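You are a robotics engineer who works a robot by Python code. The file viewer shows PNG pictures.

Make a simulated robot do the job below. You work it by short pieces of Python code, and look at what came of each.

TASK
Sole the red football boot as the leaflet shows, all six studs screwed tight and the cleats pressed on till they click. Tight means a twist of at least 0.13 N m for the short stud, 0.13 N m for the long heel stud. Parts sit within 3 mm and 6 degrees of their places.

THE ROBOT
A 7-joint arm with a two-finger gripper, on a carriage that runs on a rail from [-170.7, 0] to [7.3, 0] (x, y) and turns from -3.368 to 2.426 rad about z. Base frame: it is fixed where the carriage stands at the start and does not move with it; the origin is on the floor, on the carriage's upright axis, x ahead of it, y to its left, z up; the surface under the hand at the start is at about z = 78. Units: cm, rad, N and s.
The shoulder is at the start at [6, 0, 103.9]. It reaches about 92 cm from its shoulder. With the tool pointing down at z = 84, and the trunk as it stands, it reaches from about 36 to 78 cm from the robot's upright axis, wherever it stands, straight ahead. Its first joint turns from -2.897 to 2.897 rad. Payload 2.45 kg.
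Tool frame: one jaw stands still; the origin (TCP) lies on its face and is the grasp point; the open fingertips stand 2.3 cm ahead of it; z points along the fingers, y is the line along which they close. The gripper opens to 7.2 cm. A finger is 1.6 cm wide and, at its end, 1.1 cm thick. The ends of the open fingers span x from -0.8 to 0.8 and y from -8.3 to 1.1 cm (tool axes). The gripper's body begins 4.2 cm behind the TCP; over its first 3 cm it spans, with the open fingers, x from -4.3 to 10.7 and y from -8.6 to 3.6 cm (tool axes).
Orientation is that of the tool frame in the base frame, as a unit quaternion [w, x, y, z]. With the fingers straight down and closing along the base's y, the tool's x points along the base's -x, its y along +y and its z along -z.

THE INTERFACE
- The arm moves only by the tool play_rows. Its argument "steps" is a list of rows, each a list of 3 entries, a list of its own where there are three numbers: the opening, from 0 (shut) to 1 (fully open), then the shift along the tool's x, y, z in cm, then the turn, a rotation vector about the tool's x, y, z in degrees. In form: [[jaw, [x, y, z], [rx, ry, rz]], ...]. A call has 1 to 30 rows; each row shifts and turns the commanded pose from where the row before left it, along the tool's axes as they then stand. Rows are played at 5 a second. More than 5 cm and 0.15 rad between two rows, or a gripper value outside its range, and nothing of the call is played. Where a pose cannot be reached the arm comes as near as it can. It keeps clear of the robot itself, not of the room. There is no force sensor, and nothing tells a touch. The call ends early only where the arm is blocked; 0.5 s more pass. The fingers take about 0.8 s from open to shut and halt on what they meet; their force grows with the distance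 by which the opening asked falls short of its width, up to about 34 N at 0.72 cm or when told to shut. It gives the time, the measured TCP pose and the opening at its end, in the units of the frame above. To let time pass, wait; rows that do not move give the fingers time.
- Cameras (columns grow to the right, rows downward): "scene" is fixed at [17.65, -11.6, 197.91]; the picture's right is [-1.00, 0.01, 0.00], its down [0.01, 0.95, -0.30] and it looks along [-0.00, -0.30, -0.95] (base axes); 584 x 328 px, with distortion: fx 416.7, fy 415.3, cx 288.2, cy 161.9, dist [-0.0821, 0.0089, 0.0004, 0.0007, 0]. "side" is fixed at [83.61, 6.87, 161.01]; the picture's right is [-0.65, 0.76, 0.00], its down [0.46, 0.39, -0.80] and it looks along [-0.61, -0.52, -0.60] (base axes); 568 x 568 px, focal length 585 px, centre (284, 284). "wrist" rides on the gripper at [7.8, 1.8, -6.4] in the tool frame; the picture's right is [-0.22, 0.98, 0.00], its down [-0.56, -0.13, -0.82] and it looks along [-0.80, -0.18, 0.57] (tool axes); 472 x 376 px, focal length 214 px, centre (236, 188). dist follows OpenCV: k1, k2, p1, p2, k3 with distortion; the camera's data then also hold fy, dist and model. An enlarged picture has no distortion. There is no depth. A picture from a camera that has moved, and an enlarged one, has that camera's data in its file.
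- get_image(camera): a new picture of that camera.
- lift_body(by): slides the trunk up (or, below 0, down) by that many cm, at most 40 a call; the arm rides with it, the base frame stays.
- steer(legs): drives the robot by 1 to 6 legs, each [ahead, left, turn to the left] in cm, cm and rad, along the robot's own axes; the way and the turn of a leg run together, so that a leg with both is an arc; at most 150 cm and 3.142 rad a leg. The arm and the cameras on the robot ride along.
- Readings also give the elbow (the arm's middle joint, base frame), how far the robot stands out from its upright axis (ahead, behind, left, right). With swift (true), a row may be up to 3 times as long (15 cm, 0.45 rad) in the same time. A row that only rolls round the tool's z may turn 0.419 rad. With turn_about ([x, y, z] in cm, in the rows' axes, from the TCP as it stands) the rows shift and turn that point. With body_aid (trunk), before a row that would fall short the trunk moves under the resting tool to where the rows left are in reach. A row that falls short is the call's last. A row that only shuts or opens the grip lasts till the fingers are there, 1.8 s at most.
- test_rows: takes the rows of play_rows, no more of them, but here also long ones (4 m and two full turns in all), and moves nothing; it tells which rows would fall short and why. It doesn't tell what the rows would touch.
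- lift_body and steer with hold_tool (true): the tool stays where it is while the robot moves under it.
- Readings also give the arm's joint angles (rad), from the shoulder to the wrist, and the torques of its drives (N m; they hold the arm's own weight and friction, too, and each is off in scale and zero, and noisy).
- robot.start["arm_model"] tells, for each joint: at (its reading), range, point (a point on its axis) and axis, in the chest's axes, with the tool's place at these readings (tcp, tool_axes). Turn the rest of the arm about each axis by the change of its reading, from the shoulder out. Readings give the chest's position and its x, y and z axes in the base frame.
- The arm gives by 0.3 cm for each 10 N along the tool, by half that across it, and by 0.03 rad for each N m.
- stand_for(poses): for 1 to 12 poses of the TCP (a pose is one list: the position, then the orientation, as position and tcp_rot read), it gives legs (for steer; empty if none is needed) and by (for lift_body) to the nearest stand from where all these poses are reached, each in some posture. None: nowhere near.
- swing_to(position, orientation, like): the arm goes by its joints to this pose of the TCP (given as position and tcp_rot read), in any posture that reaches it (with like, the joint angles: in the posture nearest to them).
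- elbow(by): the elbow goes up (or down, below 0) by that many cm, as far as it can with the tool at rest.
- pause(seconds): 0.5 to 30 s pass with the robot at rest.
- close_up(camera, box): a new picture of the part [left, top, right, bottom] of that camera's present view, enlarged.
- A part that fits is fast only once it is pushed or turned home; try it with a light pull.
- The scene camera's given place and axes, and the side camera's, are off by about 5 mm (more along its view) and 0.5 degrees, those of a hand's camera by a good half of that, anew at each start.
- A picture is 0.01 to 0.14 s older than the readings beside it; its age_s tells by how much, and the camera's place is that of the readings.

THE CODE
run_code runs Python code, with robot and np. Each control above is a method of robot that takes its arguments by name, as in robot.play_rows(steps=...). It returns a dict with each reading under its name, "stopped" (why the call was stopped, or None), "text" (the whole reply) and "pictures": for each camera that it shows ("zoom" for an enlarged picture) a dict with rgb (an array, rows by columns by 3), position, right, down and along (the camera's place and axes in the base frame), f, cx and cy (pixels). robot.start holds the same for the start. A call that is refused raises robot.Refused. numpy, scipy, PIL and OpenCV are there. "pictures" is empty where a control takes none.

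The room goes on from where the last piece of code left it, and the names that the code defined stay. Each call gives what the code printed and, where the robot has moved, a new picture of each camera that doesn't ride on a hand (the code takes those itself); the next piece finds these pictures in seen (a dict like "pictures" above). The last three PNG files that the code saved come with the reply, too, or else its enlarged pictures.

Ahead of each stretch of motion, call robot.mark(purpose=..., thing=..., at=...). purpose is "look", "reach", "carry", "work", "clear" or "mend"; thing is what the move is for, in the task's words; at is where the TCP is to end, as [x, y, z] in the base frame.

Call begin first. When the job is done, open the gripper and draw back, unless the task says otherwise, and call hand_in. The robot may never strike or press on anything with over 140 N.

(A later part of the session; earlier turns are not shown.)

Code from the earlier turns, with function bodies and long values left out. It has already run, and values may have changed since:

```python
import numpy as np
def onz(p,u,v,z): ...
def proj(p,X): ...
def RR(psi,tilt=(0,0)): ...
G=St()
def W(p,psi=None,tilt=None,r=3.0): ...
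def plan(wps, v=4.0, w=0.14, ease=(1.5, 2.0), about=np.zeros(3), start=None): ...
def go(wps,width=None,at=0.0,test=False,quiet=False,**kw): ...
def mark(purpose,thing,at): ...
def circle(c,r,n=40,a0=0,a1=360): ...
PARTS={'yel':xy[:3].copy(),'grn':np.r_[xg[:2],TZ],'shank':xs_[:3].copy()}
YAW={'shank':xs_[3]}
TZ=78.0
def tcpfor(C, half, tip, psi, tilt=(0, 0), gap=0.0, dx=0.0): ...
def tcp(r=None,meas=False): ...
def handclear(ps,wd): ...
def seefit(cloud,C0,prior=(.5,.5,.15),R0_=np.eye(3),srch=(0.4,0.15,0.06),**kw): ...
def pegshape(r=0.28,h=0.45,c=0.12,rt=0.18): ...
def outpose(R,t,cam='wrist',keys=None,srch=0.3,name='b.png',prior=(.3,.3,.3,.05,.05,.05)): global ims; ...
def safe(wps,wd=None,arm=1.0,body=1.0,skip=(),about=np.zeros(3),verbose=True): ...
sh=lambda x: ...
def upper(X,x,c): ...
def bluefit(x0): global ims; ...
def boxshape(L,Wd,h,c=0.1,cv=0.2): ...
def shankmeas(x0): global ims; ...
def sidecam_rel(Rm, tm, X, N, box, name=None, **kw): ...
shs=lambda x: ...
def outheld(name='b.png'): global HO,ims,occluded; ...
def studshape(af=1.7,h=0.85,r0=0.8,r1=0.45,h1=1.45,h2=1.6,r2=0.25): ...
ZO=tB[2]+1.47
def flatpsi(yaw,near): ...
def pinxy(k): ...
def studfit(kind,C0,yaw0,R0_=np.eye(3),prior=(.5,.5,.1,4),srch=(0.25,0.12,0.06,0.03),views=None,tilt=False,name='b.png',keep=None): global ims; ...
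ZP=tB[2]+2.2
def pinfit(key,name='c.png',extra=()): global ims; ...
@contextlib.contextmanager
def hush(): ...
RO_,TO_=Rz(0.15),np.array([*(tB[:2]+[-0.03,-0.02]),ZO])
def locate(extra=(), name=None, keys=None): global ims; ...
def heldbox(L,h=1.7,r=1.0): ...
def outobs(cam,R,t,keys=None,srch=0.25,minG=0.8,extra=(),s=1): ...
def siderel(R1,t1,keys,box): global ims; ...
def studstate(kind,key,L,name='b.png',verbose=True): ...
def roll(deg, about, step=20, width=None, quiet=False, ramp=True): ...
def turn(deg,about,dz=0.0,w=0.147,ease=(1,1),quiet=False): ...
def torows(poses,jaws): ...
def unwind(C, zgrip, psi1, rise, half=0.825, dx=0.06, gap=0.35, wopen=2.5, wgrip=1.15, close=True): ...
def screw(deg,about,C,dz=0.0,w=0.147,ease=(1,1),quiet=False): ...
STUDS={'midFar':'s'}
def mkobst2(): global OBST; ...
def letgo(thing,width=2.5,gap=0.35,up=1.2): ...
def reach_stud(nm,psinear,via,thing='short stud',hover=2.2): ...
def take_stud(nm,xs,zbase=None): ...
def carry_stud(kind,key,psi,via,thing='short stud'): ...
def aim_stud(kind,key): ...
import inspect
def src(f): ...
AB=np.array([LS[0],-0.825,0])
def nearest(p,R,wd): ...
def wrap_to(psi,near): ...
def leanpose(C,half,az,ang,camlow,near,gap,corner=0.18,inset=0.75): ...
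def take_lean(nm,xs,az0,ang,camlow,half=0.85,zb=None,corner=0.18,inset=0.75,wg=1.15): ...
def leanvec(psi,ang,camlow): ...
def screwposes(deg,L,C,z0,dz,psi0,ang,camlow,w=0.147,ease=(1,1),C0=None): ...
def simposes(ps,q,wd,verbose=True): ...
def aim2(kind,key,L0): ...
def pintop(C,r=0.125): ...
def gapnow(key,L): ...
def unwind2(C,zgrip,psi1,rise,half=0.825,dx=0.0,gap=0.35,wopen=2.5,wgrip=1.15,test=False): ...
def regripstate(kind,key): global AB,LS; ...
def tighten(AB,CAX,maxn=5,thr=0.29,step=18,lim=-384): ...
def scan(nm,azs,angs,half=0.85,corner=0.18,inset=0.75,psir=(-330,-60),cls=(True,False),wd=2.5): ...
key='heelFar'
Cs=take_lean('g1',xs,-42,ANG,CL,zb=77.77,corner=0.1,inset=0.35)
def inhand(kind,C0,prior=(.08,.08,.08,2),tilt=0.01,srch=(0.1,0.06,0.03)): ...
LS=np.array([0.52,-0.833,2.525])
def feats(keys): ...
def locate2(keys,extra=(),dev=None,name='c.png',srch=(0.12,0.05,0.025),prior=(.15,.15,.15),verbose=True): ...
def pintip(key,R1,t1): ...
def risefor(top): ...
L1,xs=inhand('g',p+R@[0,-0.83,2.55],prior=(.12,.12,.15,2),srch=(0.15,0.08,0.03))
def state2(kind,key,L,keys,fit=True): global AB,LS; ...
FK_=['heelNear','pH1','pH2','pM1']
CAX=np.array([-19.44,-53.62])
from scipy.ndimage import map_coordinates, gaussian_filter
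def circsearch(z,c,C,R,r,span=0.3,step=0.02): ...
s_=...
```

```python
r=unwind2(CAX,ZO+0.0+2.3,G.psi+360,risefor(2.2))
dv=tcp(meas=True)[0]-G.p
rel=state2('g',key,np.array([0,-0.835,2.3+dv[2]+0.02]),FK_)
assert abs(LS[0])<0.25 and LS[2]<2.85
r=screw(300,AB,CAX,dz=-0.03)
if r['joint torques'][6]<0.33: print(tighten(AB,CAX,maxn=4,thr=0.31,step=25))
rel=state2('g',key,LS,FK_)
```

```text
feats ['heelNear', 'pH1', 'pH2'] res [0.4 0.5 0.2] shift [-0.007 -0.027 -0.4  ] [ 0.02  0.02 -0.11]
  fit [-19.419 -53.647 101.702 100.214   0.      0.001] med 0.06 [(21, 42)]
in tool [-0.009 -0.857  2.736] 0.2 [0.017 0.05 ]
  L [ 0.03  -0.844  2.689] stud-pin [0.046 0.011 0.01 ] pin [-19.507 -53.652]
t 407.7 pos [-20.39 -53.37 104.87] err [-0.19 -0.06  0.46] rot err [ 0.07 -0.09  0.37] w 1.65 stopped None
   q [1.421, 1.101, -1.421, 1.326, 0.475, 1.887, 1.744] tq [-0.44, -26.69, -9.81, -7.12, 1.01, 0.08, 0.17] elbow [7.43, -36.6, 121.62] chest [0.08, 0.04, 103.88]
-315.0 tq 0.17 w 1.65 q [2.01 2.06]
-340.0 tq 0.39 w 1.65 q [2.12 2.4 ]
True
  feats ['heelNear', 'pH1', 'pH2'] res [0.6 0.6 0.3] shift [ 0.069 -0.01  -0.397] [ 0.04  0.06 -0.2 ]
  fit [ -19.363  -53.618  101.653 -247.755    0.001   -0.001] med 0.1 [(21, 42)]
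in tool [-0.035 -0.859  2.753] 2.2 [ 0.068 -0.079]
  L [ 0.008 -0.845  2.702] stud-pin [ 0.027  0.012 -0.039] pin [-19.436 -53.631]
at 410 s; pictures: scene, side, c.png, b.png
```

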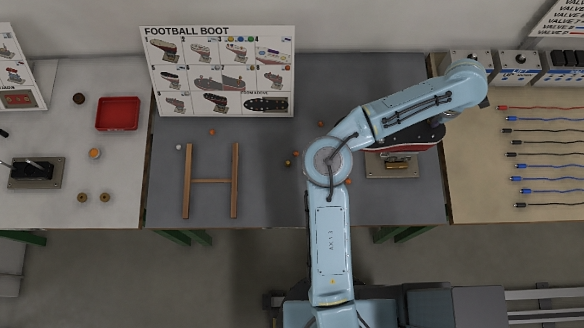

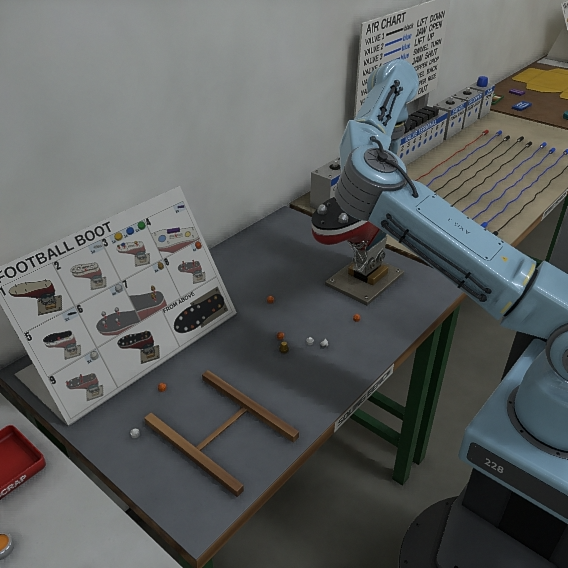

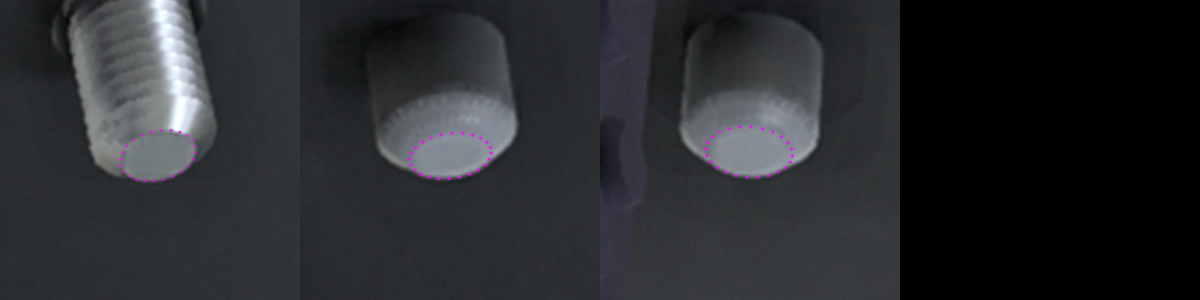

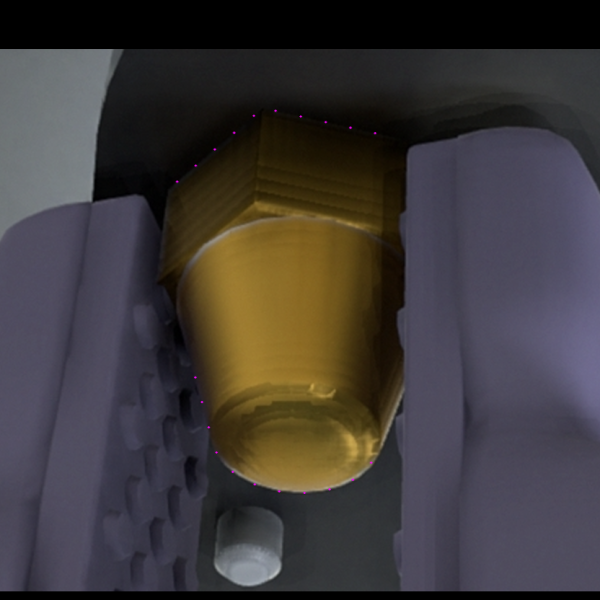

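```python
letgo('long heel stud',up=2.4)
STUDS[key]='g'; mkobst2()
nm='g2'; C=PARTS[nm]*[1,1,0]+[0,0,TZ]; key='heelNear'
for pn in (-178,-238):
    psi=flatpsi(YAW[nm],pn); pg=tcpfor(C,0.85,0.2,psi,gap=0.3); pre=pg+[0,0,2.6]
    wps=[W(G.p+[2,0,1.8],G.psi+8,r=2),W([15,-52,108.5],G.psi+0.6*(psi-G.psi),r=8),W(pre+[0.5,0,8],psi-8,r=4),W(pre,psi,(0,0))]
    try: print(psi,len(plan(wps,v=3.8,w=0.147))); safe(wps+[W(pg)],2.5,skip=[nm])
    except Exception as e: print(e)
```

```text
-178.5478059445732 22
  n 43 {'wrist': (5.9, 41), 'fing': (1.3, 0)} q [ 0.8   1.15 -0.9   1.76  0.91  1.03  0.57] lim [1.49 0.88 0.92 0.79 1.95 0.73 0.64]
   parts {'o2': 1.2}
-238.5478059445732 18
  n 41 {'fore': (5.6, 40), 'wrist': (5.3, 39), 'fing': (1.3, 0)} q [ 0.66  1.4  -1.24  1.79  1.06  1.44  1.34] lim [1.49 0.66 0.92 0.77 1.81 0.73 0.64]
   parts {'o2': 0.7}
at 411 s; pictures: scene, side
```

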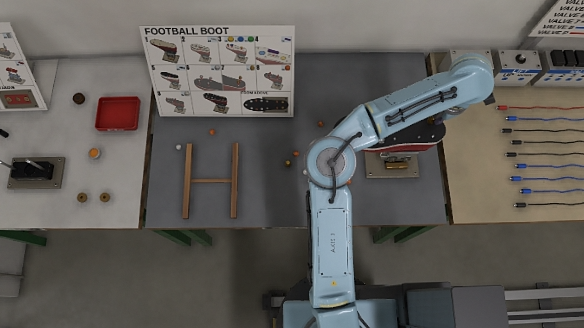

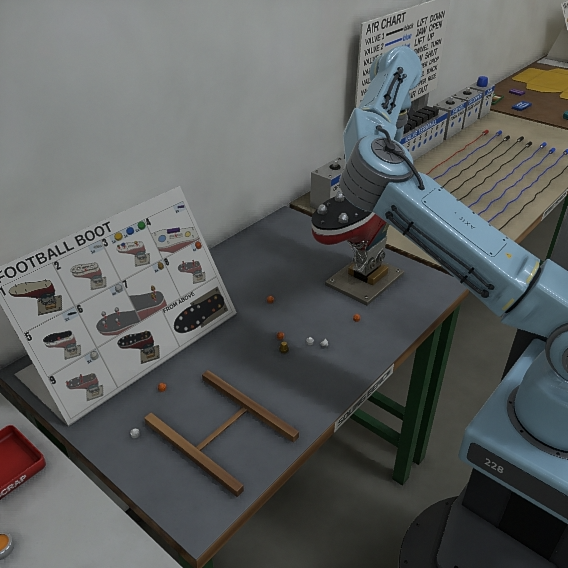

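```python
psi=flatpsi(YAW[nm],-178); pg=tcpfor(C,0.85,0.2,psi,gap=0.3); pre=pg+[0,0,2.6]
wps=[W(G.p+[2,0,1.8],G.psi+8,r=2),W([15,-52,108.5],G.psi+0.6*(psi-G.psi),r=8),W(pre+[0.5,0,8],psi-8,r=4),W(pre,psi,(0,0))]
mark('reach','long heel stud',pg); go(wps,width=2.5,v=3.8,w=0.147,ease=(1.5,3))
xs=studfit('g',C,YAW[nm],name='c.png'); print(xs[:3]-C, tcp(meas=True)[0]-G.p)
assert np.abs(xs[:2]-C[:2]).max()<0.35 and abs(xs[2]+ (tcp(meas=True)[0]-G.p)[2]-TZ)<0.2
ANG,CL=0,True
Cs=take_lean('g2',xs,psi+180,0,True,zb=xs[2]*0.8+0.2*TZ,corner=0.18,inset=0.78)
LS,xs=inhand('g',Cs)
```

```text
t 416.3 pos [ 16.43 -51.18  83.49] err [-0.04  0.24  0.39] rot err [0.   0.   0.27] w 2.52 stopped None
   q [0.782, 1.094, -0.923, 1.784, 0.846, 1.052, 0.583] tq [0.73, -23.09, -7.29, -4.94, -0.05, -0.11, 0.15] elbow [30.2, -28.46, 120.39] chest [-0.03, 0.01, 103.88]
  fit [ 16.208 -50.514  77.954  31.43 ] med 0.35 [(23, 40)]
[-0.237 -0.247 -0.046] [-0.112  0.279  0.378]
Traceback (most recent call last):
  File "code141", line 5, in <module>
    assert np.abs(xs[:2]-C[:2]).max()<0.35 and abs(xs[2]+ (tcp(meas=True)[0]-G.p)[2]-TZ)<0.2
           ^^^^^^^^^^^^^^^^^^^^^^^^^^^^^^^^^^^^^^^^^^^^^^^^^^^^^^^^^^^^^^^^^^^^^^^^^^^^^^^^^
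AssertionError
at 416 s; pictures: scene, side, c.png
```

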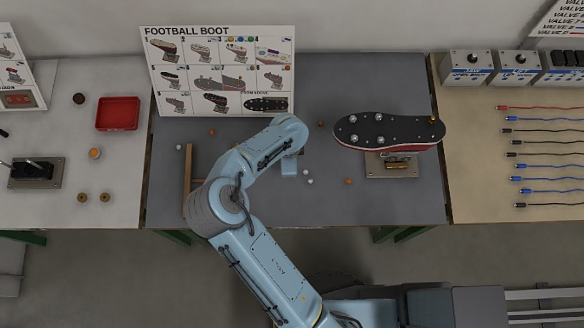

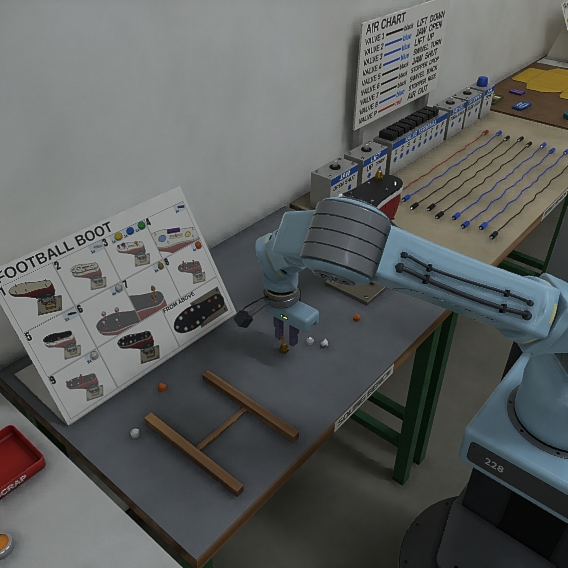

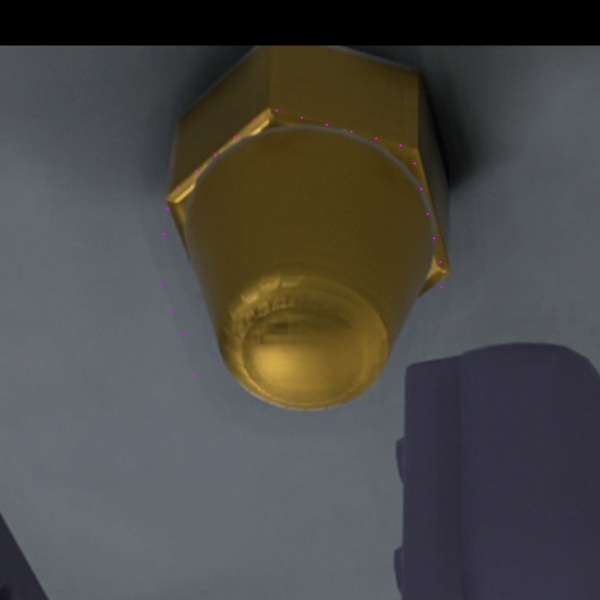

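```python
dv=tcp(meas=True)[0]-G.p
xs=studfit('g',C-dv,YAW[nm],name='c.png'); print(xs[:3]-C, dv)
print([np.round(np.array(l[3]['position'])-l[0],2) for l in G.log[-25:]])
```

```text
fit [ 16.431 -50.606  77.447  31.994] med 0.29 [(38, 40)]
[-0.015 -0.339 -0.553] [-0.112  0.279  0.378]
[array([-0.01, -0.07,  0.1 ]), array([ 0.05, -0.02,  0.19]), array([ 0.08, -0.12,  0.3 ]), array([ 0.06, -0.22,  0.18]), array([ 0.07, -0.13,  0.24]), array([-0.  ,  0.04,  0.18]), array([ 0.04, -0.11,  0.15]), array([ 0.05, -0.11,  0.14]), array([-0.25, -0.04,  0.4 ]), array([-0.11, -0.  ,  0.35]), array([-0.07,  0.04,  0.39]), array([ 0.06, -0.01,  0.38]), array([-0.08, -0.08,  0.14]), array([-0.  , -0.06,  0.17]), array([-0.03, -0.07,  0.1 ]), array([-0.15, -0.04,  0.38]), array([ 0.04, -0.03,  0.46]), array([-0.19,  0.08,  0.37]), array([0.11, 0.04, 0.43]), array([ 0.05, -0.  ,  0.28]), array([-0.19, -0.06,  0.46]), array([-0.1 , -0.02,  0.43]), array([-0.13,  0.05,  0.37]), array([-0.07,  0.05,  0.38]), array([-0.04,  0.24,  0.39])]
at 416 s; pictures: c.png
```

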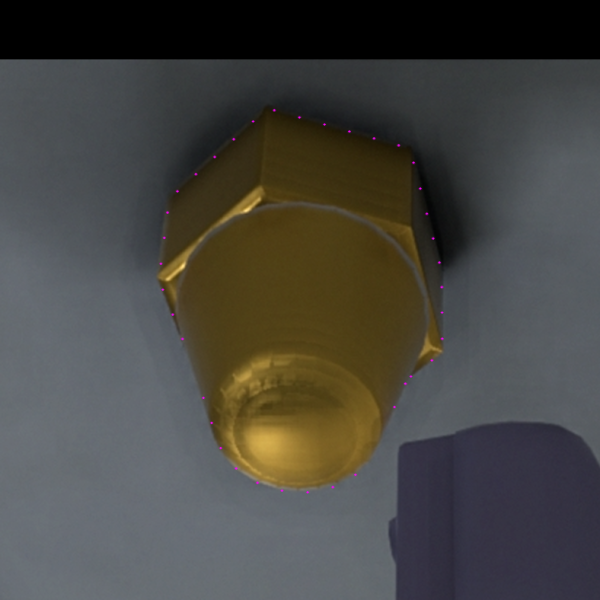

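```python
xs=studfit('g',np.array([16.52,-50.58,77.6]),xs[3],name='c.png',prior=(.3,.3,.06,3),srch=(0.08,0.04,0.02)); print(xs[:3]-C)
assert abs(xs[2]-77.58)<0.15 and abs(xs[1]+50.58)<0.1
ANG,CL=0,True
Cs=take_lean('g2',xs,psi+180,0,True,zb=77.66,corner=0.18,inset=0.78)
LS,xs=inhand('g',Cs); print(tcp(meas=True)[0]-G.p)
```

```text
fit [ 16.425 -50.604  77.438  31.816] med 0.22 [(38, 40)]
[-0.021 -0.336 -0.562]
t 418.8 pos [ 16.49 -51.28  80.78] err [0.03 0.27 0.64] rot err [-0.12  0.11  0.25] w 1.63 stopped None
   q [0.794, 1.15, -0.901, 1.768, 0.913, 1.03, 0.553] tq [0.76, -24.62, -7.5, -3.95, -0.07, -0.04, 0.06] elbow [30.59, -29.38, 118.14] chest [-0.03, -0.0, 103.9]
  fit [ 16.546 -50.75   77.641 -88.509  -0.001   0.001] med 0.16 [(13, 42)]
in tool [ 0.122 -0.804  2.497] -0.3 [-0.065  0.031]
[0.014 0.241 0.561]
at 419 s; pictures: scene, side, c.png, b.png
```

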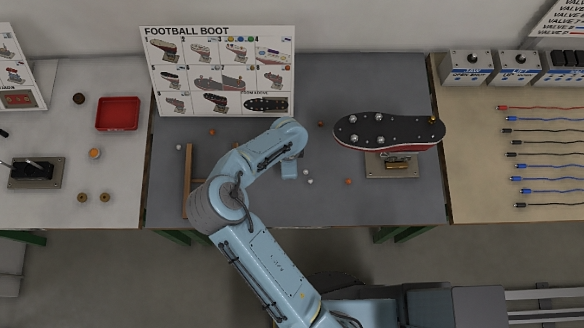

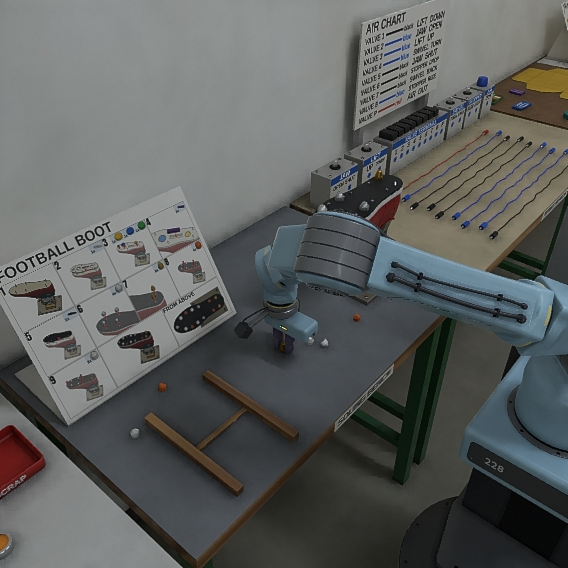

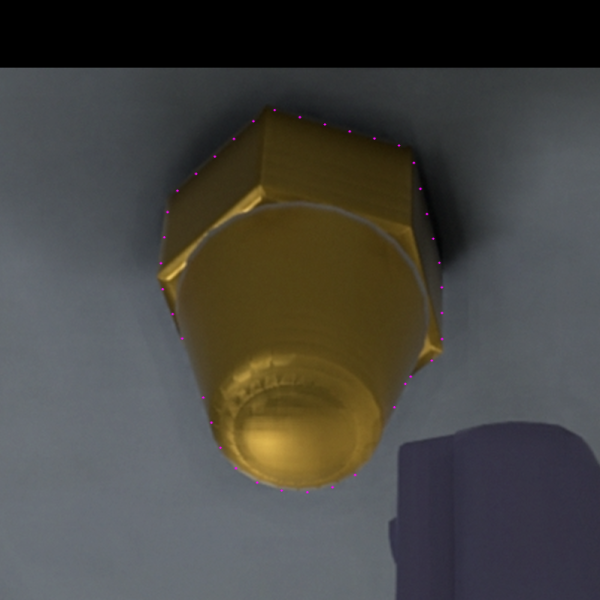

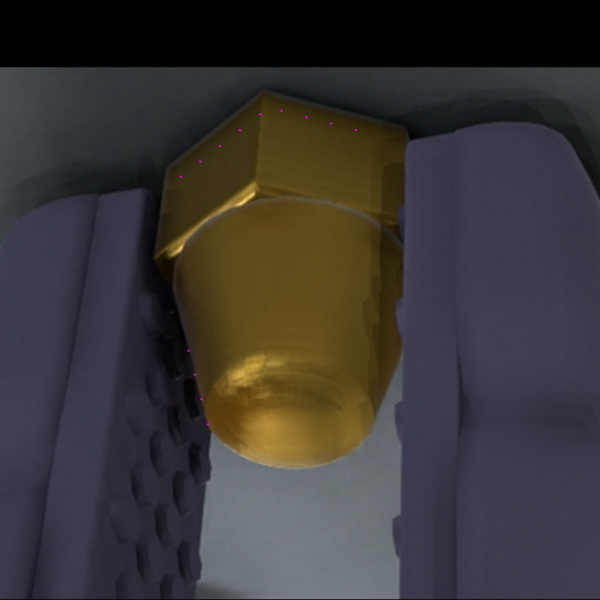

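```python
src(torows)
def resync(keep=(0,0,0.12),gain=1.0):
    dv=tcp(meas=True)[0]-G.p; G.p=G.p+gain*(dv-keep); print('resync',np.round(gain*(dv-keep),2))
resync()
p,R=tcp(); LS,xs=inhand('g',p+R@[0.0,-0.835,2.68],srch=(0.08,0.04,0.02))
```

```text
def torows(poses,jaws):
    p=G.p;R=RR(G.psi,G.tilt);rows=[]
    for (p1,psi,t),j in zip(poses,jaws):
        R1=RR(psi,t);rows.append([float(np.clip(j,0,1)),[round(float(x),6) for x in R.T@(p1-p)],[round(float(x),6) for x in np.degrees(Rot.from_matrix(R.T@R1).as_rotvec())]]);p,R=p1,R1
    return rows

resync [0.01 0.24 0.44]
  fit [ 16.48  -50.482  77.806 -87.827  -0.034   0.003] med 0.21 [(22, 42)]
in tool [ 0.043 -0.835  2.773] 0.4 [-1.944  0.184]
at 419 s; pictures: b.png
```

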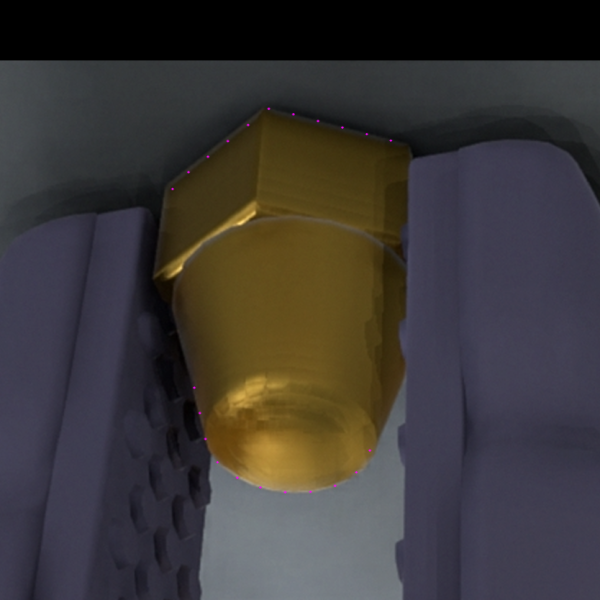

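```python
p1=20; ph=np.r_[pinxy(key),ZP+1.1]-RR(p1)@LS; pg=G.p.copy()
w2=[W(pg+[0,0,4],r=2),W([15,-49.5,109.5],G.psi+65,r=8),W(ph+[2.5,0,2.6],p1-15,r=3),W(ph,p1,(0,0))]
q=safe(w2); print(len(plan(w2,v=3.8,w=0.147,ease=(2,3))))
mark('carry','long heel stud',ph-[0,0,1.8]); go(w2,v=3.8,w=0.147,ease=(2,3))
p,R=tcp(); L1,xs=inhand('g',p+R@LS,tilt=0.02,srch=(0.08,0.04,0.02)); print(tcp(meas=True)[0]-G.p)
FK_=['heelNear','pH1','pH2','pM1','pM2']
R1,t1=locate2(FK_,heldbox(LS,2.2,0.9)); xp=pintip(key,R1,t1); print(xp,xs[:3]-xp)
```

```text
n 48 {'wrist': (5.9, 0), 'body': (5.6, 13), 'fing': (1.5, 47)} q [ 1.87  0.56 -0.28  1.5  -0.19  1.3  -2.9 ] lim [0.99 0.93 1.61 0.78 1.98 1.52 0.1 ]
   parts {'o2': 1.4}
28
t 424.9 pos [-19.9  -48.9  106.84] err [-0.16 -0.3   0.1 ] rot err [ 0.13 -0.09  0.39] w 1.63 stopped None
   q [1.92, 0.567, -0.216, 1.482, -0.236, 1.307, -2.882] tq [0.23, -23.24, -1.75, -9.47, -0.03, -0.12, 0.16] elbow [-3.43, -23.18, 136.23] chest [-0.02, -0.01, 103.85]
  fit [-19.51  -49.442 103.993 109.942   0.004   0.001] med 0.16 [(21, 42)]
in tool [ 0.079 -0.871  2.747] -0.1 [0.219 0.078]
[-0.193 -0.303  0.107]
  pH2 [-0.083  0.002  0.   ] 0.179 0.3 48
  feats ['pH2'] res [0.] shift [ 0.154  0.291 -0.146] [0. 0. 0.]
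[-19.352 -49.138 102.712] [-0.159 -0.304  1.281]
at 425 s; pictures: scene, side, b.png, c.png
```

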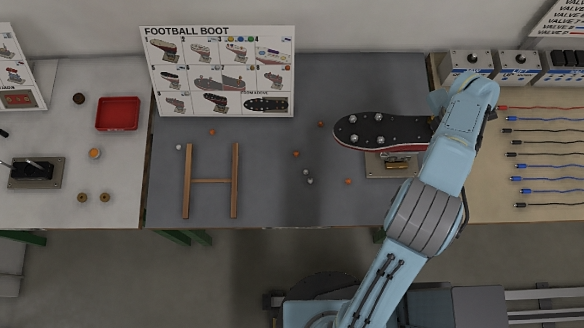

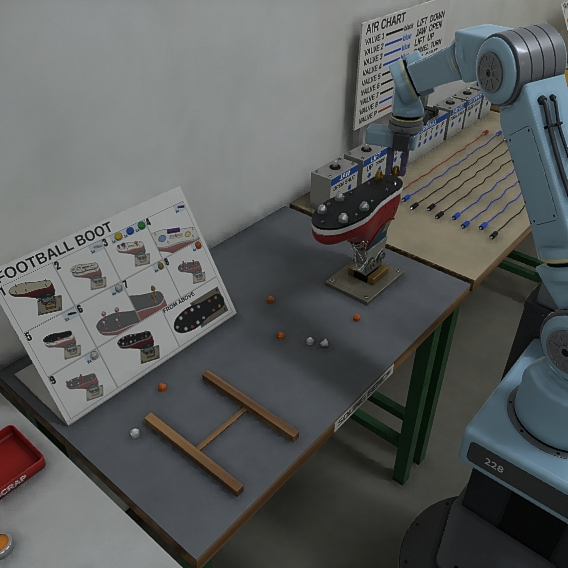

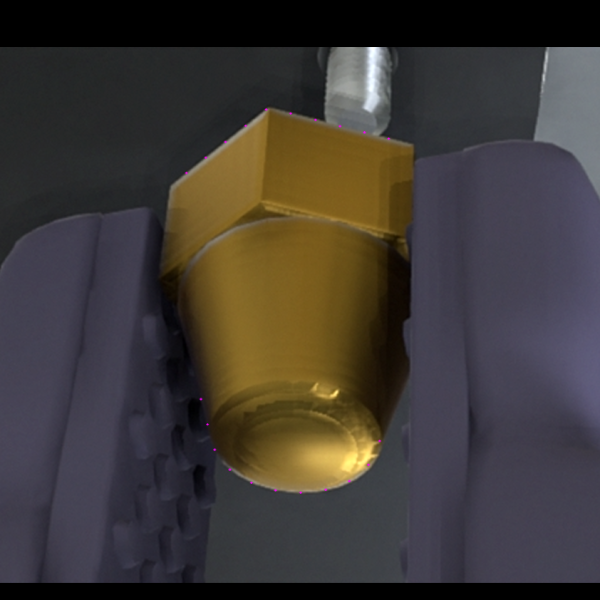

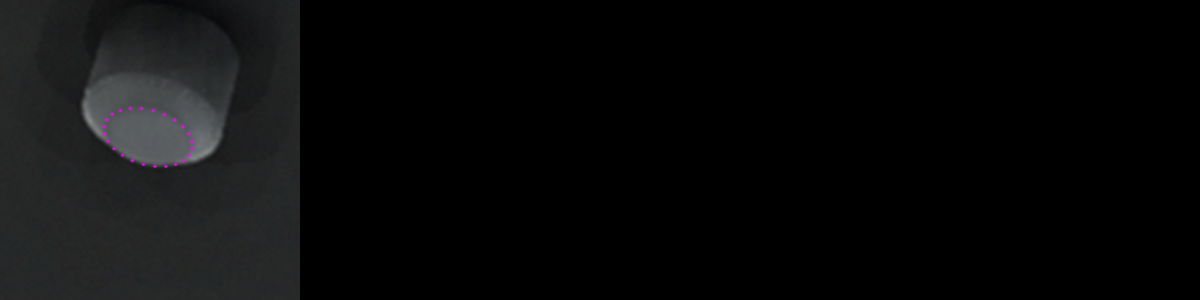

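```python
f=pintop(xp,0.15); print(f)
xo=studfit('g',pintip('heelFar',R1,t1)-[0,0,0.72],-247.8+0,prior=(.15,.15,.15,5),srch=(0.12,0.06,0.03)); print(xo[:3]+[0,4.2,0.72])
cam=np.array([7.8,1.8,-6.4]); print(LS,L1)
```

```text
(array([-19.384, -49.137, 102.712]), np.float64(0.15506205801578746), 0.5698550308569582, 41)
  fit [ -19.283  -53.34   101.927 -248.255] med 0.3 [(39, 39)]
[-19.283 -49.14  102.647]
[ 0.043 -0.835  2.773] [ 0.079 -0.871  2.747]
at 425 s; pictures: c.png, b.png
```

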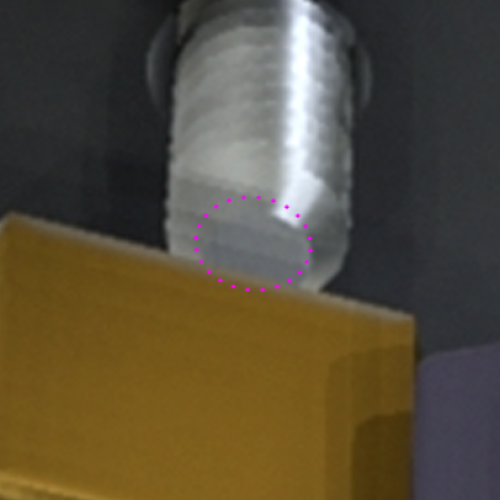

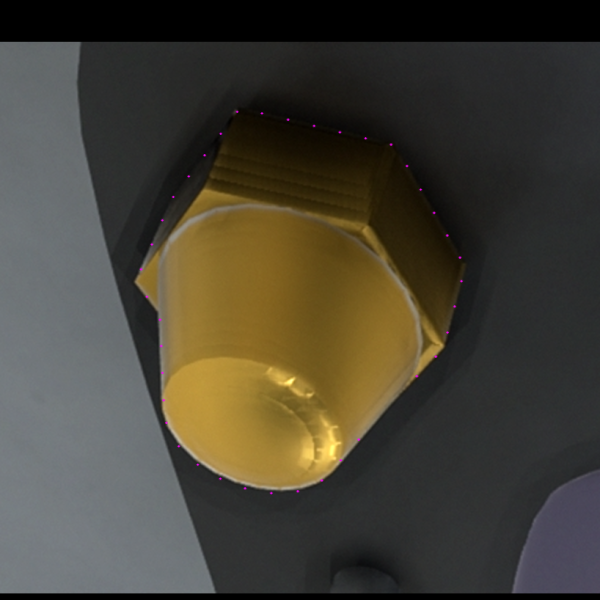

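```python
LS=np.array([0.06,-0.85,2.76]); p,R=tcp(); S=p+R@LS; xp=np.array([-19.33,-49.14,102.69]); print(S-xp)
d=xp-S+[0,0,0.45]; d[:2]*=0.9
go([W(G.p+d*[1,1,0.6],r=0.2),W(G.p+d)],v=0.5)
R1,t1=locate2(['pH1','pH2'],heldbox(LS,2.2,0.9)); xp=pintip(key,R1,t1); p,R=tcp(); S=p+R@LS; print(xp,S-xp)
xo=studfit('g',pintip('heelFar',R1,t1)-[0,0,0.72],-248.2,prior=(.15,.15,.15,5),srch=(0.12,0.06,0.03)); print(S-xo[:3]-[0,4.2,0.72])
```

```text
[-0.17  -0.276  1.29 ]
t 426.0 pos [-19.73 -48.72 105.85] err [-0.14 -0.36 -0.05] rot err [ 0.13 -0.09  0.39] w 1.63 stopped None
   q [1.916, 0.569, -0.215, 1.51, -0.223, 1.272, -2.869] tq [0.36, -22.94, -1.14, -9.16, 0.05, -0.17, 0.13] elbow [-3.35, -23.26, 136.02] chest [-0.03, -0.0, 103.85]
  pH2 [-0.125  0.021  0.   ] 0.181 0.36 48
  feats ['pH2'] res [0.] shift [ 0.044  0.353 -0.036] [0. 0. 0.]
[-19.462 -49.076 102.822] [ 0.116 -0.089  0.317]
  fit [ -19.395  -53.285  102.034 -247.8  ] med 0.21 [(40, 40)]
[ 0.049 -0.08   0.385]
at 426 s; pictures: scene, side, c.png, b.png
```

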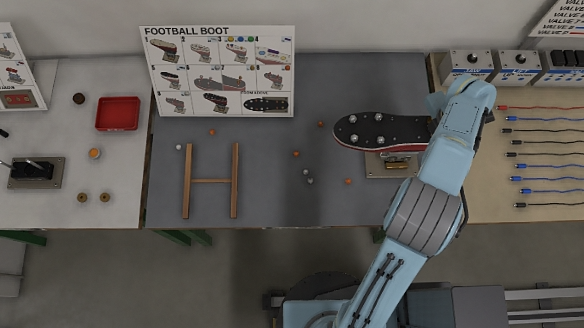

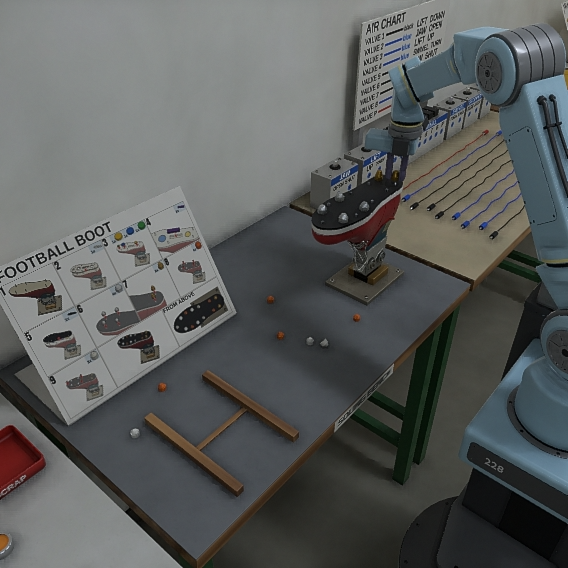

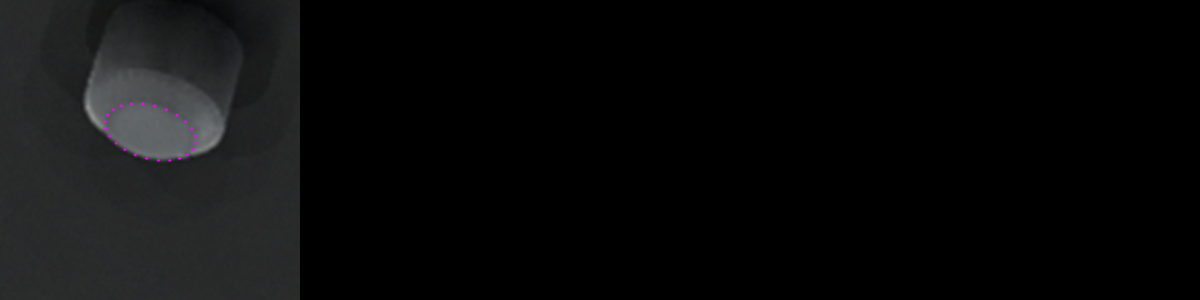

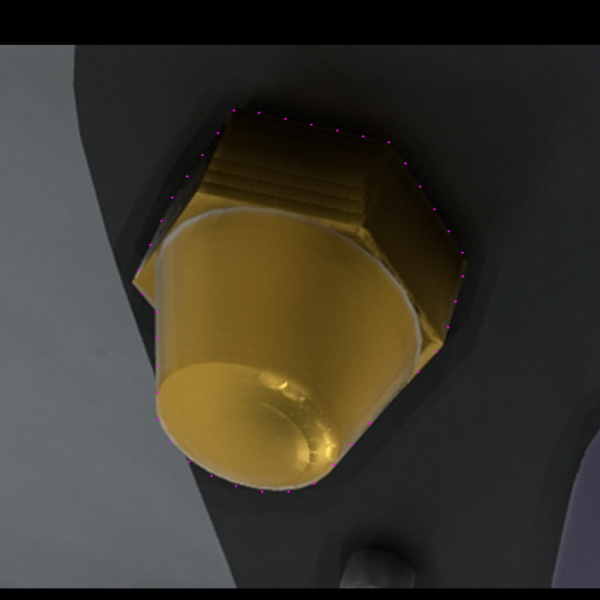

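```python
d=np.array([-0.05,0.08,0]); p0=G.p.copy()
go([W(p0+d+[0,0,-0.2],r=0.1),W(p0+d+[0,0,-1.02])],v=0.4)
def state3(kind,key,L,fit=True,yaw=-248):
    global LS,AB
    p,R=tcp()
    try: R1,t1=locate2(['pH1','pH2'],heldbox(L,2.2,0.9),verbose=False)
    except Exception as e: R1,t1=RO_,TO_-(tcp(meas=True)[0]-G.p); print('no pegs')
    xo=studfit('g',pintip('heelFar',R1,t1)-[0,0,0.72],yaw,prior=(.15,.15,.15,5),srch=(0.12,0.06,0.03),name='a.png')
    if fit:
        L,xs=inhand(kind,p+R@L,prior=(.1,.1,.12,3),srch=(0.15,0.08,0.03))
        cam=np.array([7.8,1.8,-6.4]); s=(-0.84-1.8)/(L[1]-1.8); L=cam+(L-cam)*(1+0.5*(s-1)); LS=L; AB=np.array([L[0],-0.825,0])
    S=p+R@L; rel=S-pintip(key,R1,t1)+[0,0,0.72]; rel2=S-xo[:3]-[0,4.2,0]; print('  L',L,'by pegs',rel,'by stud',rel2,'S',S,'dev',tcp(meas=True)[0]-G.p); return (rel+rel2)/2
rel=state3('g',key,LS,fit=False)
```

```text
t 427.2 pos [-19.64 -48.61 104.85] err [ 0.   -0.33 -0.03] rot err [ 0.04 -0.23  0.39] w 1.63 stopped None
   q [1.92, 0.576, -0.211, 1.527, -0.208, 1.241, -2.864] tq [1.17, -21.04, -2.65, -8.82, -0.42, -0.45, 0.12] elbow [-3.35, -23.67, 135.77] chest [0.0, 0.01, 103.85]
  feats ['pH1', 'pH2'] res [0.2 0.1] shift [ 0.056  0.302 -0.157] [-0.01 -0.    0.01]
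  fit [ -19.427  -53.321  101.954 -247.993] med 0.23 [(39, 40)]
  L [ 0.06 -0.85  2.76] by pegs [0.06  0.037 0.141] by stud [0.037 0.03  0.168] S [-19.39  -49.091 102.122] dev [-0.027 -0.357  0.056]
at 427 s; pictures: scene, side, c.png, a.png
```

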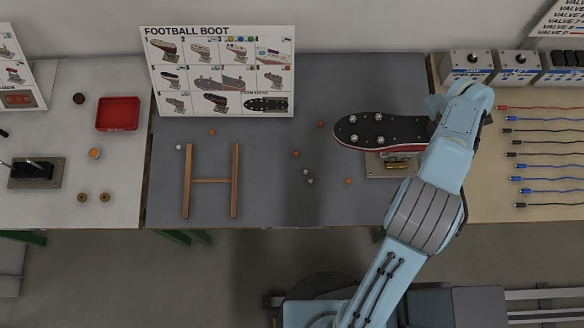

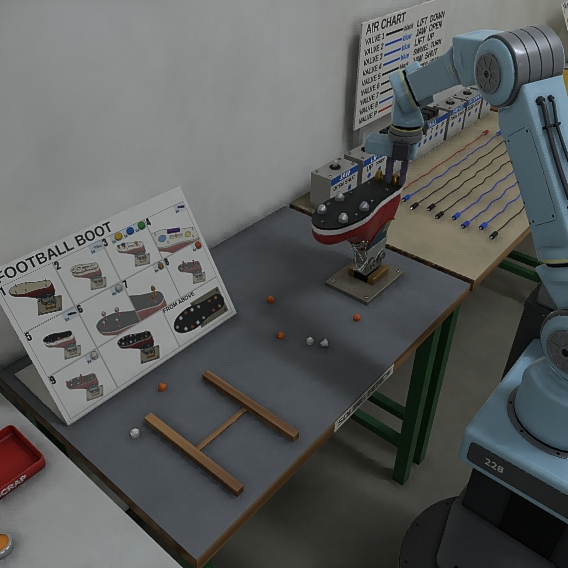

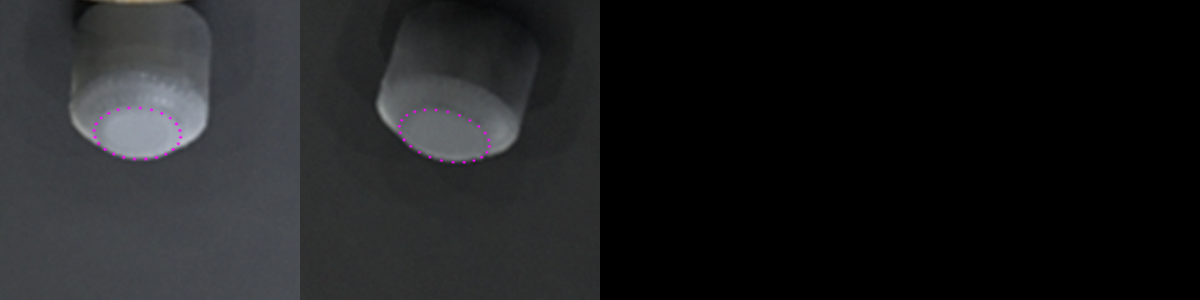

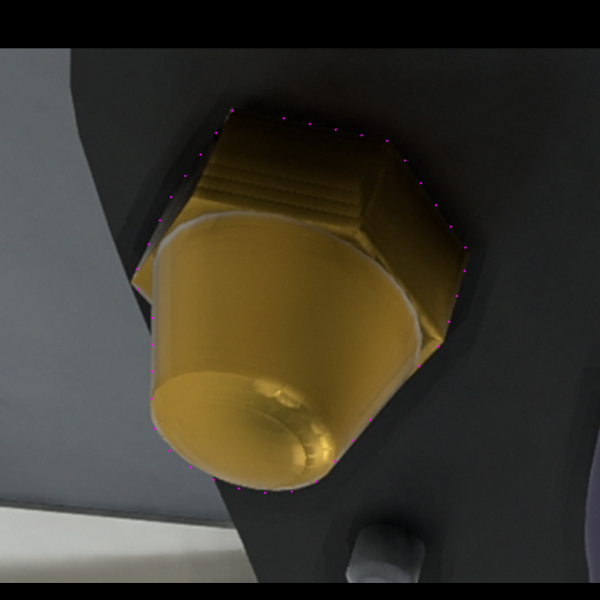

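```python
G.p=G.p+[-0.05,-0.31,0]; G.psi+=0.35
AB=np.array([0.06,-0.835,0]); S=G.p+RR(G.psi)@AB; print(S)
CAX=np.array([-19.47,-49.42])
mark('work','long heel stud',G.p)
r=screw(372,AB,CAX,dz=-0.1); rel=state3('g',key,LS)
```

```text
[-19.457 -49.389 104.881]
t 437.0 pos [-19.51 -48.59 104.9 ] err [ 0.02 -0.    0.12] rot err [-0.1  -0.24 -0.2 ] w 1.63 stopped None
   q [1.384, 1.401, -1.902, 1.536, 0.459, 2.454, 2.213] tq [1.98, -25.37, -10.88, -2.08, 0.08, -0.16, 0.11] elbow [9.79, -39.81, 111.84] chest [-0.01, -0.03, 103.9]
no pegs
  fit [ -19.532  -53.651  101.939 -247.859] med 0.18 [(42, 42)]
  fit [ -19.469  -49.448  102.047 -261.444    0.002    0.   ] med 0.12 [(21, 42)]
in tool [ 0.072 -0.853  2.737] 0.2 [0.101 0.001]
  L [ 0.091 -0.847  2.714] by pegs [ 0.043 -0.01   0.124] by stud [0.042 0.007 0.131] S [-19.49  -49.444 102.07 ] dev [0.027 0.004 0.192]
at 437 s; pictures: scene, side, a.png, b.png
```

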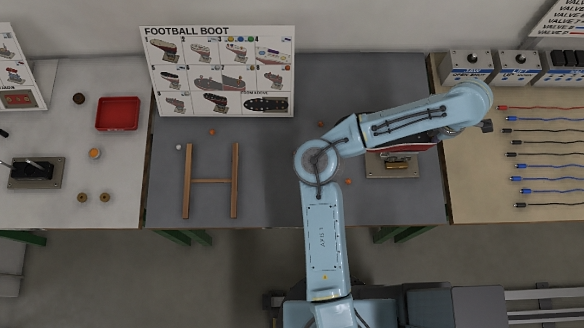

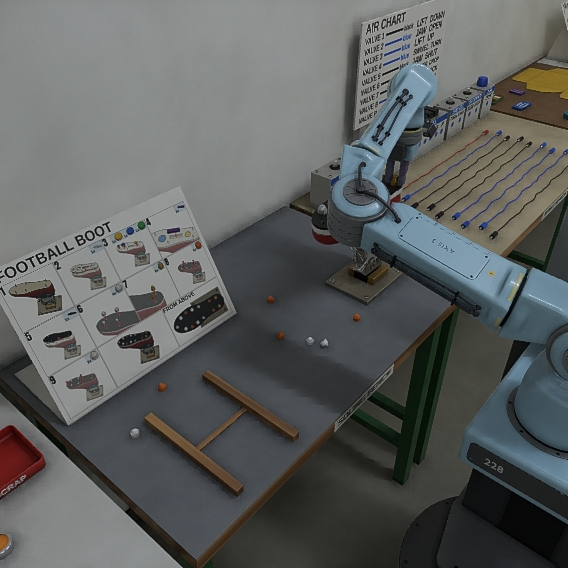

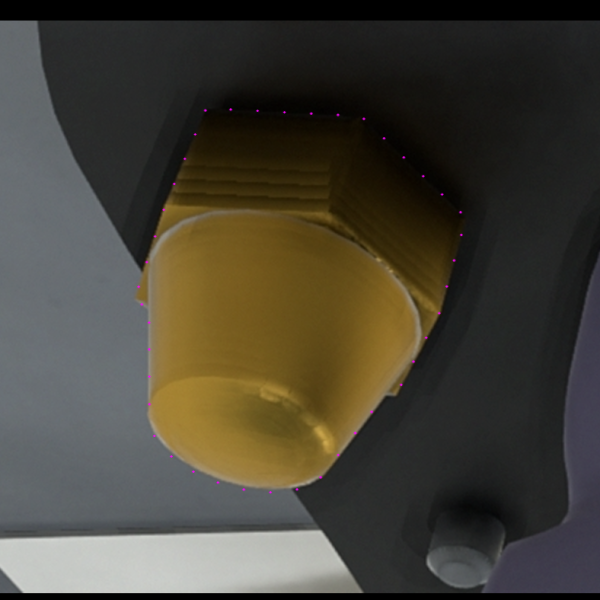

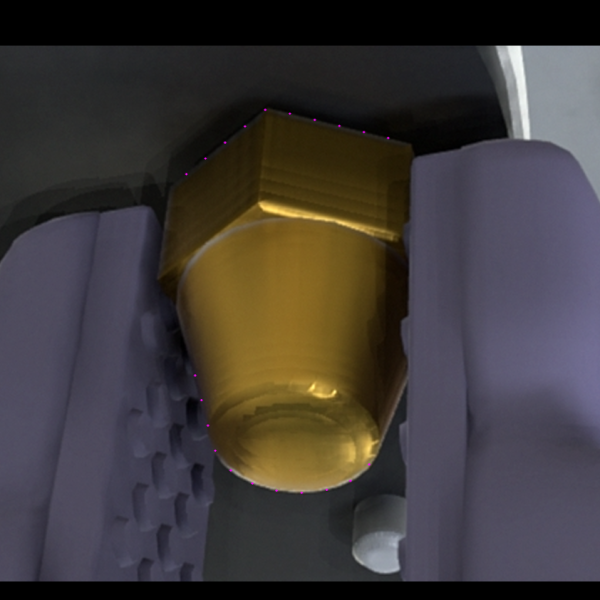

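```python
CAX=np.array([-19.49,-49.43])
r=unwind2(CAX,ZO+0.18+2.3,G.psi+360,risefor(2.28),wopen=2.32,gap=0.32)
dv=tcp(meas=True)[0]-G.p
rel=state3('g',key,np.array([0,-0.835,2.32+dv[2]]))
assert abs(LS[0])<0.25 and LS[2]<2.85
r=screw(362,AB,CAX,dz=-0.08); rel=state3('g',key,LS)
```

```text
no pegs
  fit [ -19.429  -53.703  102.04  -248.424] med 0.54 [(36, 42)]
  fit [-19.438 -49.459 102.038  98.272   0.001  -0.001] med 0.07 [(20, 42)]
in tool [-0.04  -0.862  2.58 ] -0.1 [ 0.048 -0.058]
  L [-0.008 -0.851  2.544] by pegs [ 0.051  0.041 -0.014] by stud [-0.042  0.05   0.035] S [-19.471 -49.453 102.075] dev [0.016 0.064 0.05 ]
t 452.7 pos [-19.61 -48.59 104.64] err [-0.02  0.02  0.1 ] rot err [-0.12  0.11 -0.62] w 1.63 stopped None
   q [1.377, 1.382, -1.874, 1.538, 0.483, 2.389, 2.309] tq [1.86, -24.63, -10.77, -1.26, -0.5, -0.34, 0.12] elbow [10.2, -39.88, 112.29] chest [-0.04, 0.04, 103.74]
no pegs
  fit [ -19.487  -53.679  101.904 -247.598] med 0.28 [(42, 42)]
  fit [ -19.46   -49.465  101.95  -264.185    0.001   -0.001] med 0.11 [(20, 42)]
in tool [-0.049 -0.858  2.59 ] -0.5 [ 0.072 -0.048]
  L [-0.022 -0.849  2.559] by pegs [-0.02   0.036  0.095] by stud [0.    0.02  0.076] S [-19.487 -49.459 101.981] dev [-0.039  0.065  0.253]
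at 453 s; pictures: scene, side, a.png, b.png
```

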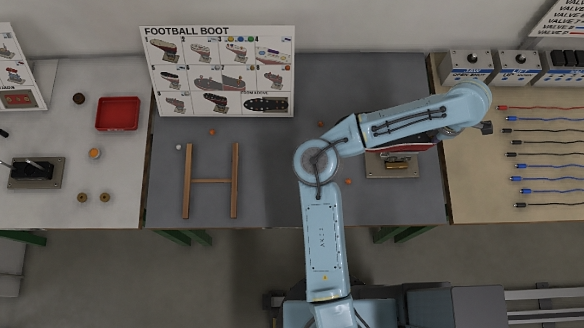

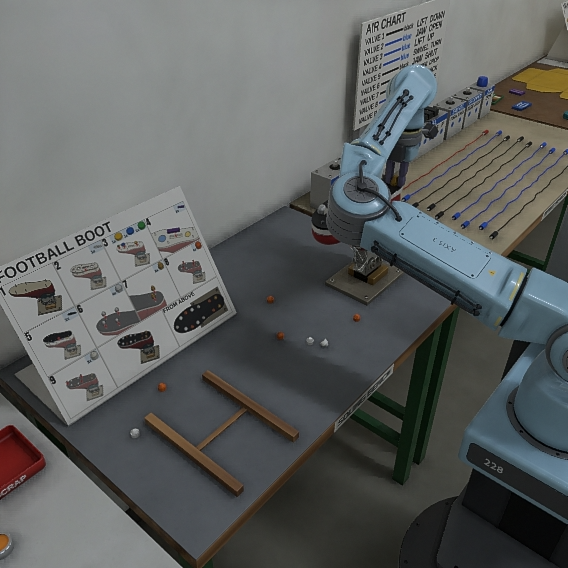

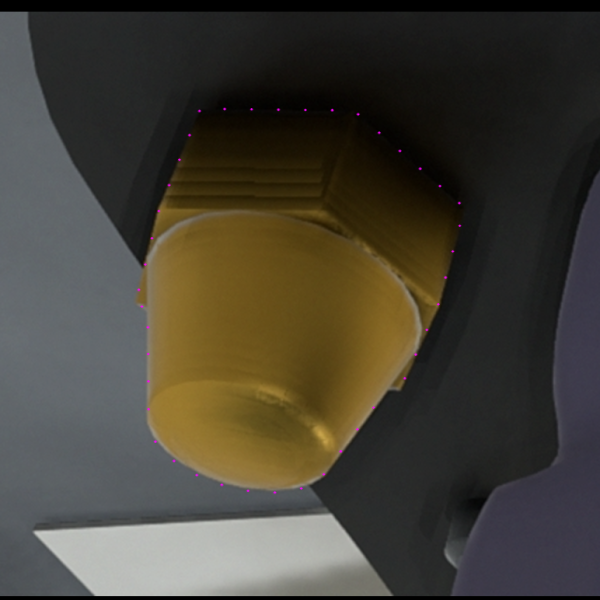

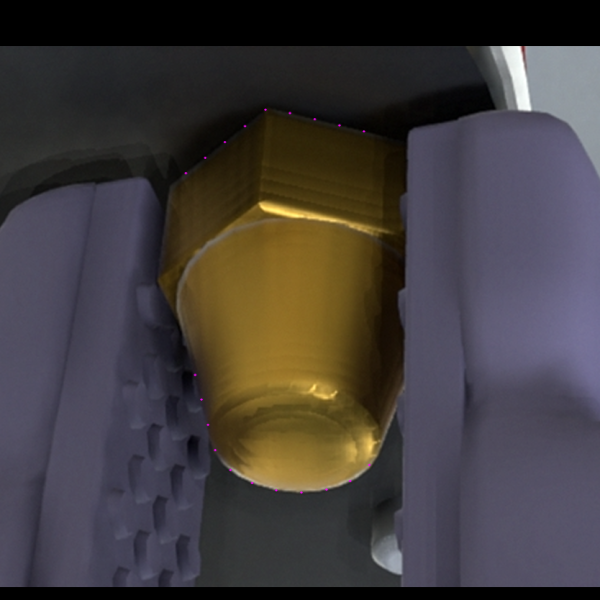

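```python
CAX=np.array([-19.49,-49.45])
r=unwind2(CAX,ZO+0.08+2.3,G.psi+360,risefor(2.2),wopen=2.32,gap=0.32)
dv=tcp(meas=True)[0]-G.p
rel=state3('g',key,np.array([0,-0.835,2.32+dv[2]+0.1]))
assert abs(LS[0])<0.25 and LS[2]<2.85
r=screw(340,AB,CAX,dz=-0.04)
if r['joint torques'][6]<0.35: print(tighten(AB,CAX,maxn=2,thr=0.31,step=22))
rel=state3('g',key,LS)
```

```text
no pegs
  fit [ -19.52   -53.684  101.794 -247.356] med 0.2 [(41, 42)]
  fit [-19.489 -49.487 101.816  96.325   0.003  -0.002] med 0.12 [(20, 42)]
in tool [-0.007 -0.861  2.702] -0.0 [ 0.15  -0.093]
  L [ 0.024 -0.851  2.666] by pegs [ 0.041 -0.015 -0.01 ] by stud [-0.001  0.004  0.059] S [-19.521 -49.48  101.853] dev [0.056 0.035 0.275]
t 467.9 pos [-19.76 -48.75 104.74] err [ 0.07 -0.05  0.26] rot err [-0.17 -0.28  0.11] w 1.63 stopped None
   q [1.365, 1.311, -1.778, 1.529, 0.517, 2.236, 2.075] tq [0.86, -25.26, -11.35, -3.47, 0.21, 0.08, 0.17] elbow [10.37, -39.37, 115.22] chest [0.0, -0.01, 103.9]
-355.65 tq 0.35 w 1.63 q [2.36 2.35]
True
no pegs
  fit [ -19.478  -53.689  101.804 -247.774] med 0.23 [(42, 42)]
  fit [ -19.417  -49.5    101.741 -263.609   -0.003    0.   ] med 0.22 [(20, 42)]
in tool [-0.034 -0.876  2.739] 2.0 [-0.164  0.027]
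  L [ 0.018 -0.858  2.678] by pegs [-0.04   0.015 -0.096] by stud [ 0.007  0.003 -0.001] S [-19.471 -49.486 101.802] dev [-0.075  0.071  0.24 ]
at 469 s; pictures: scene, side, a.png, b.png
```

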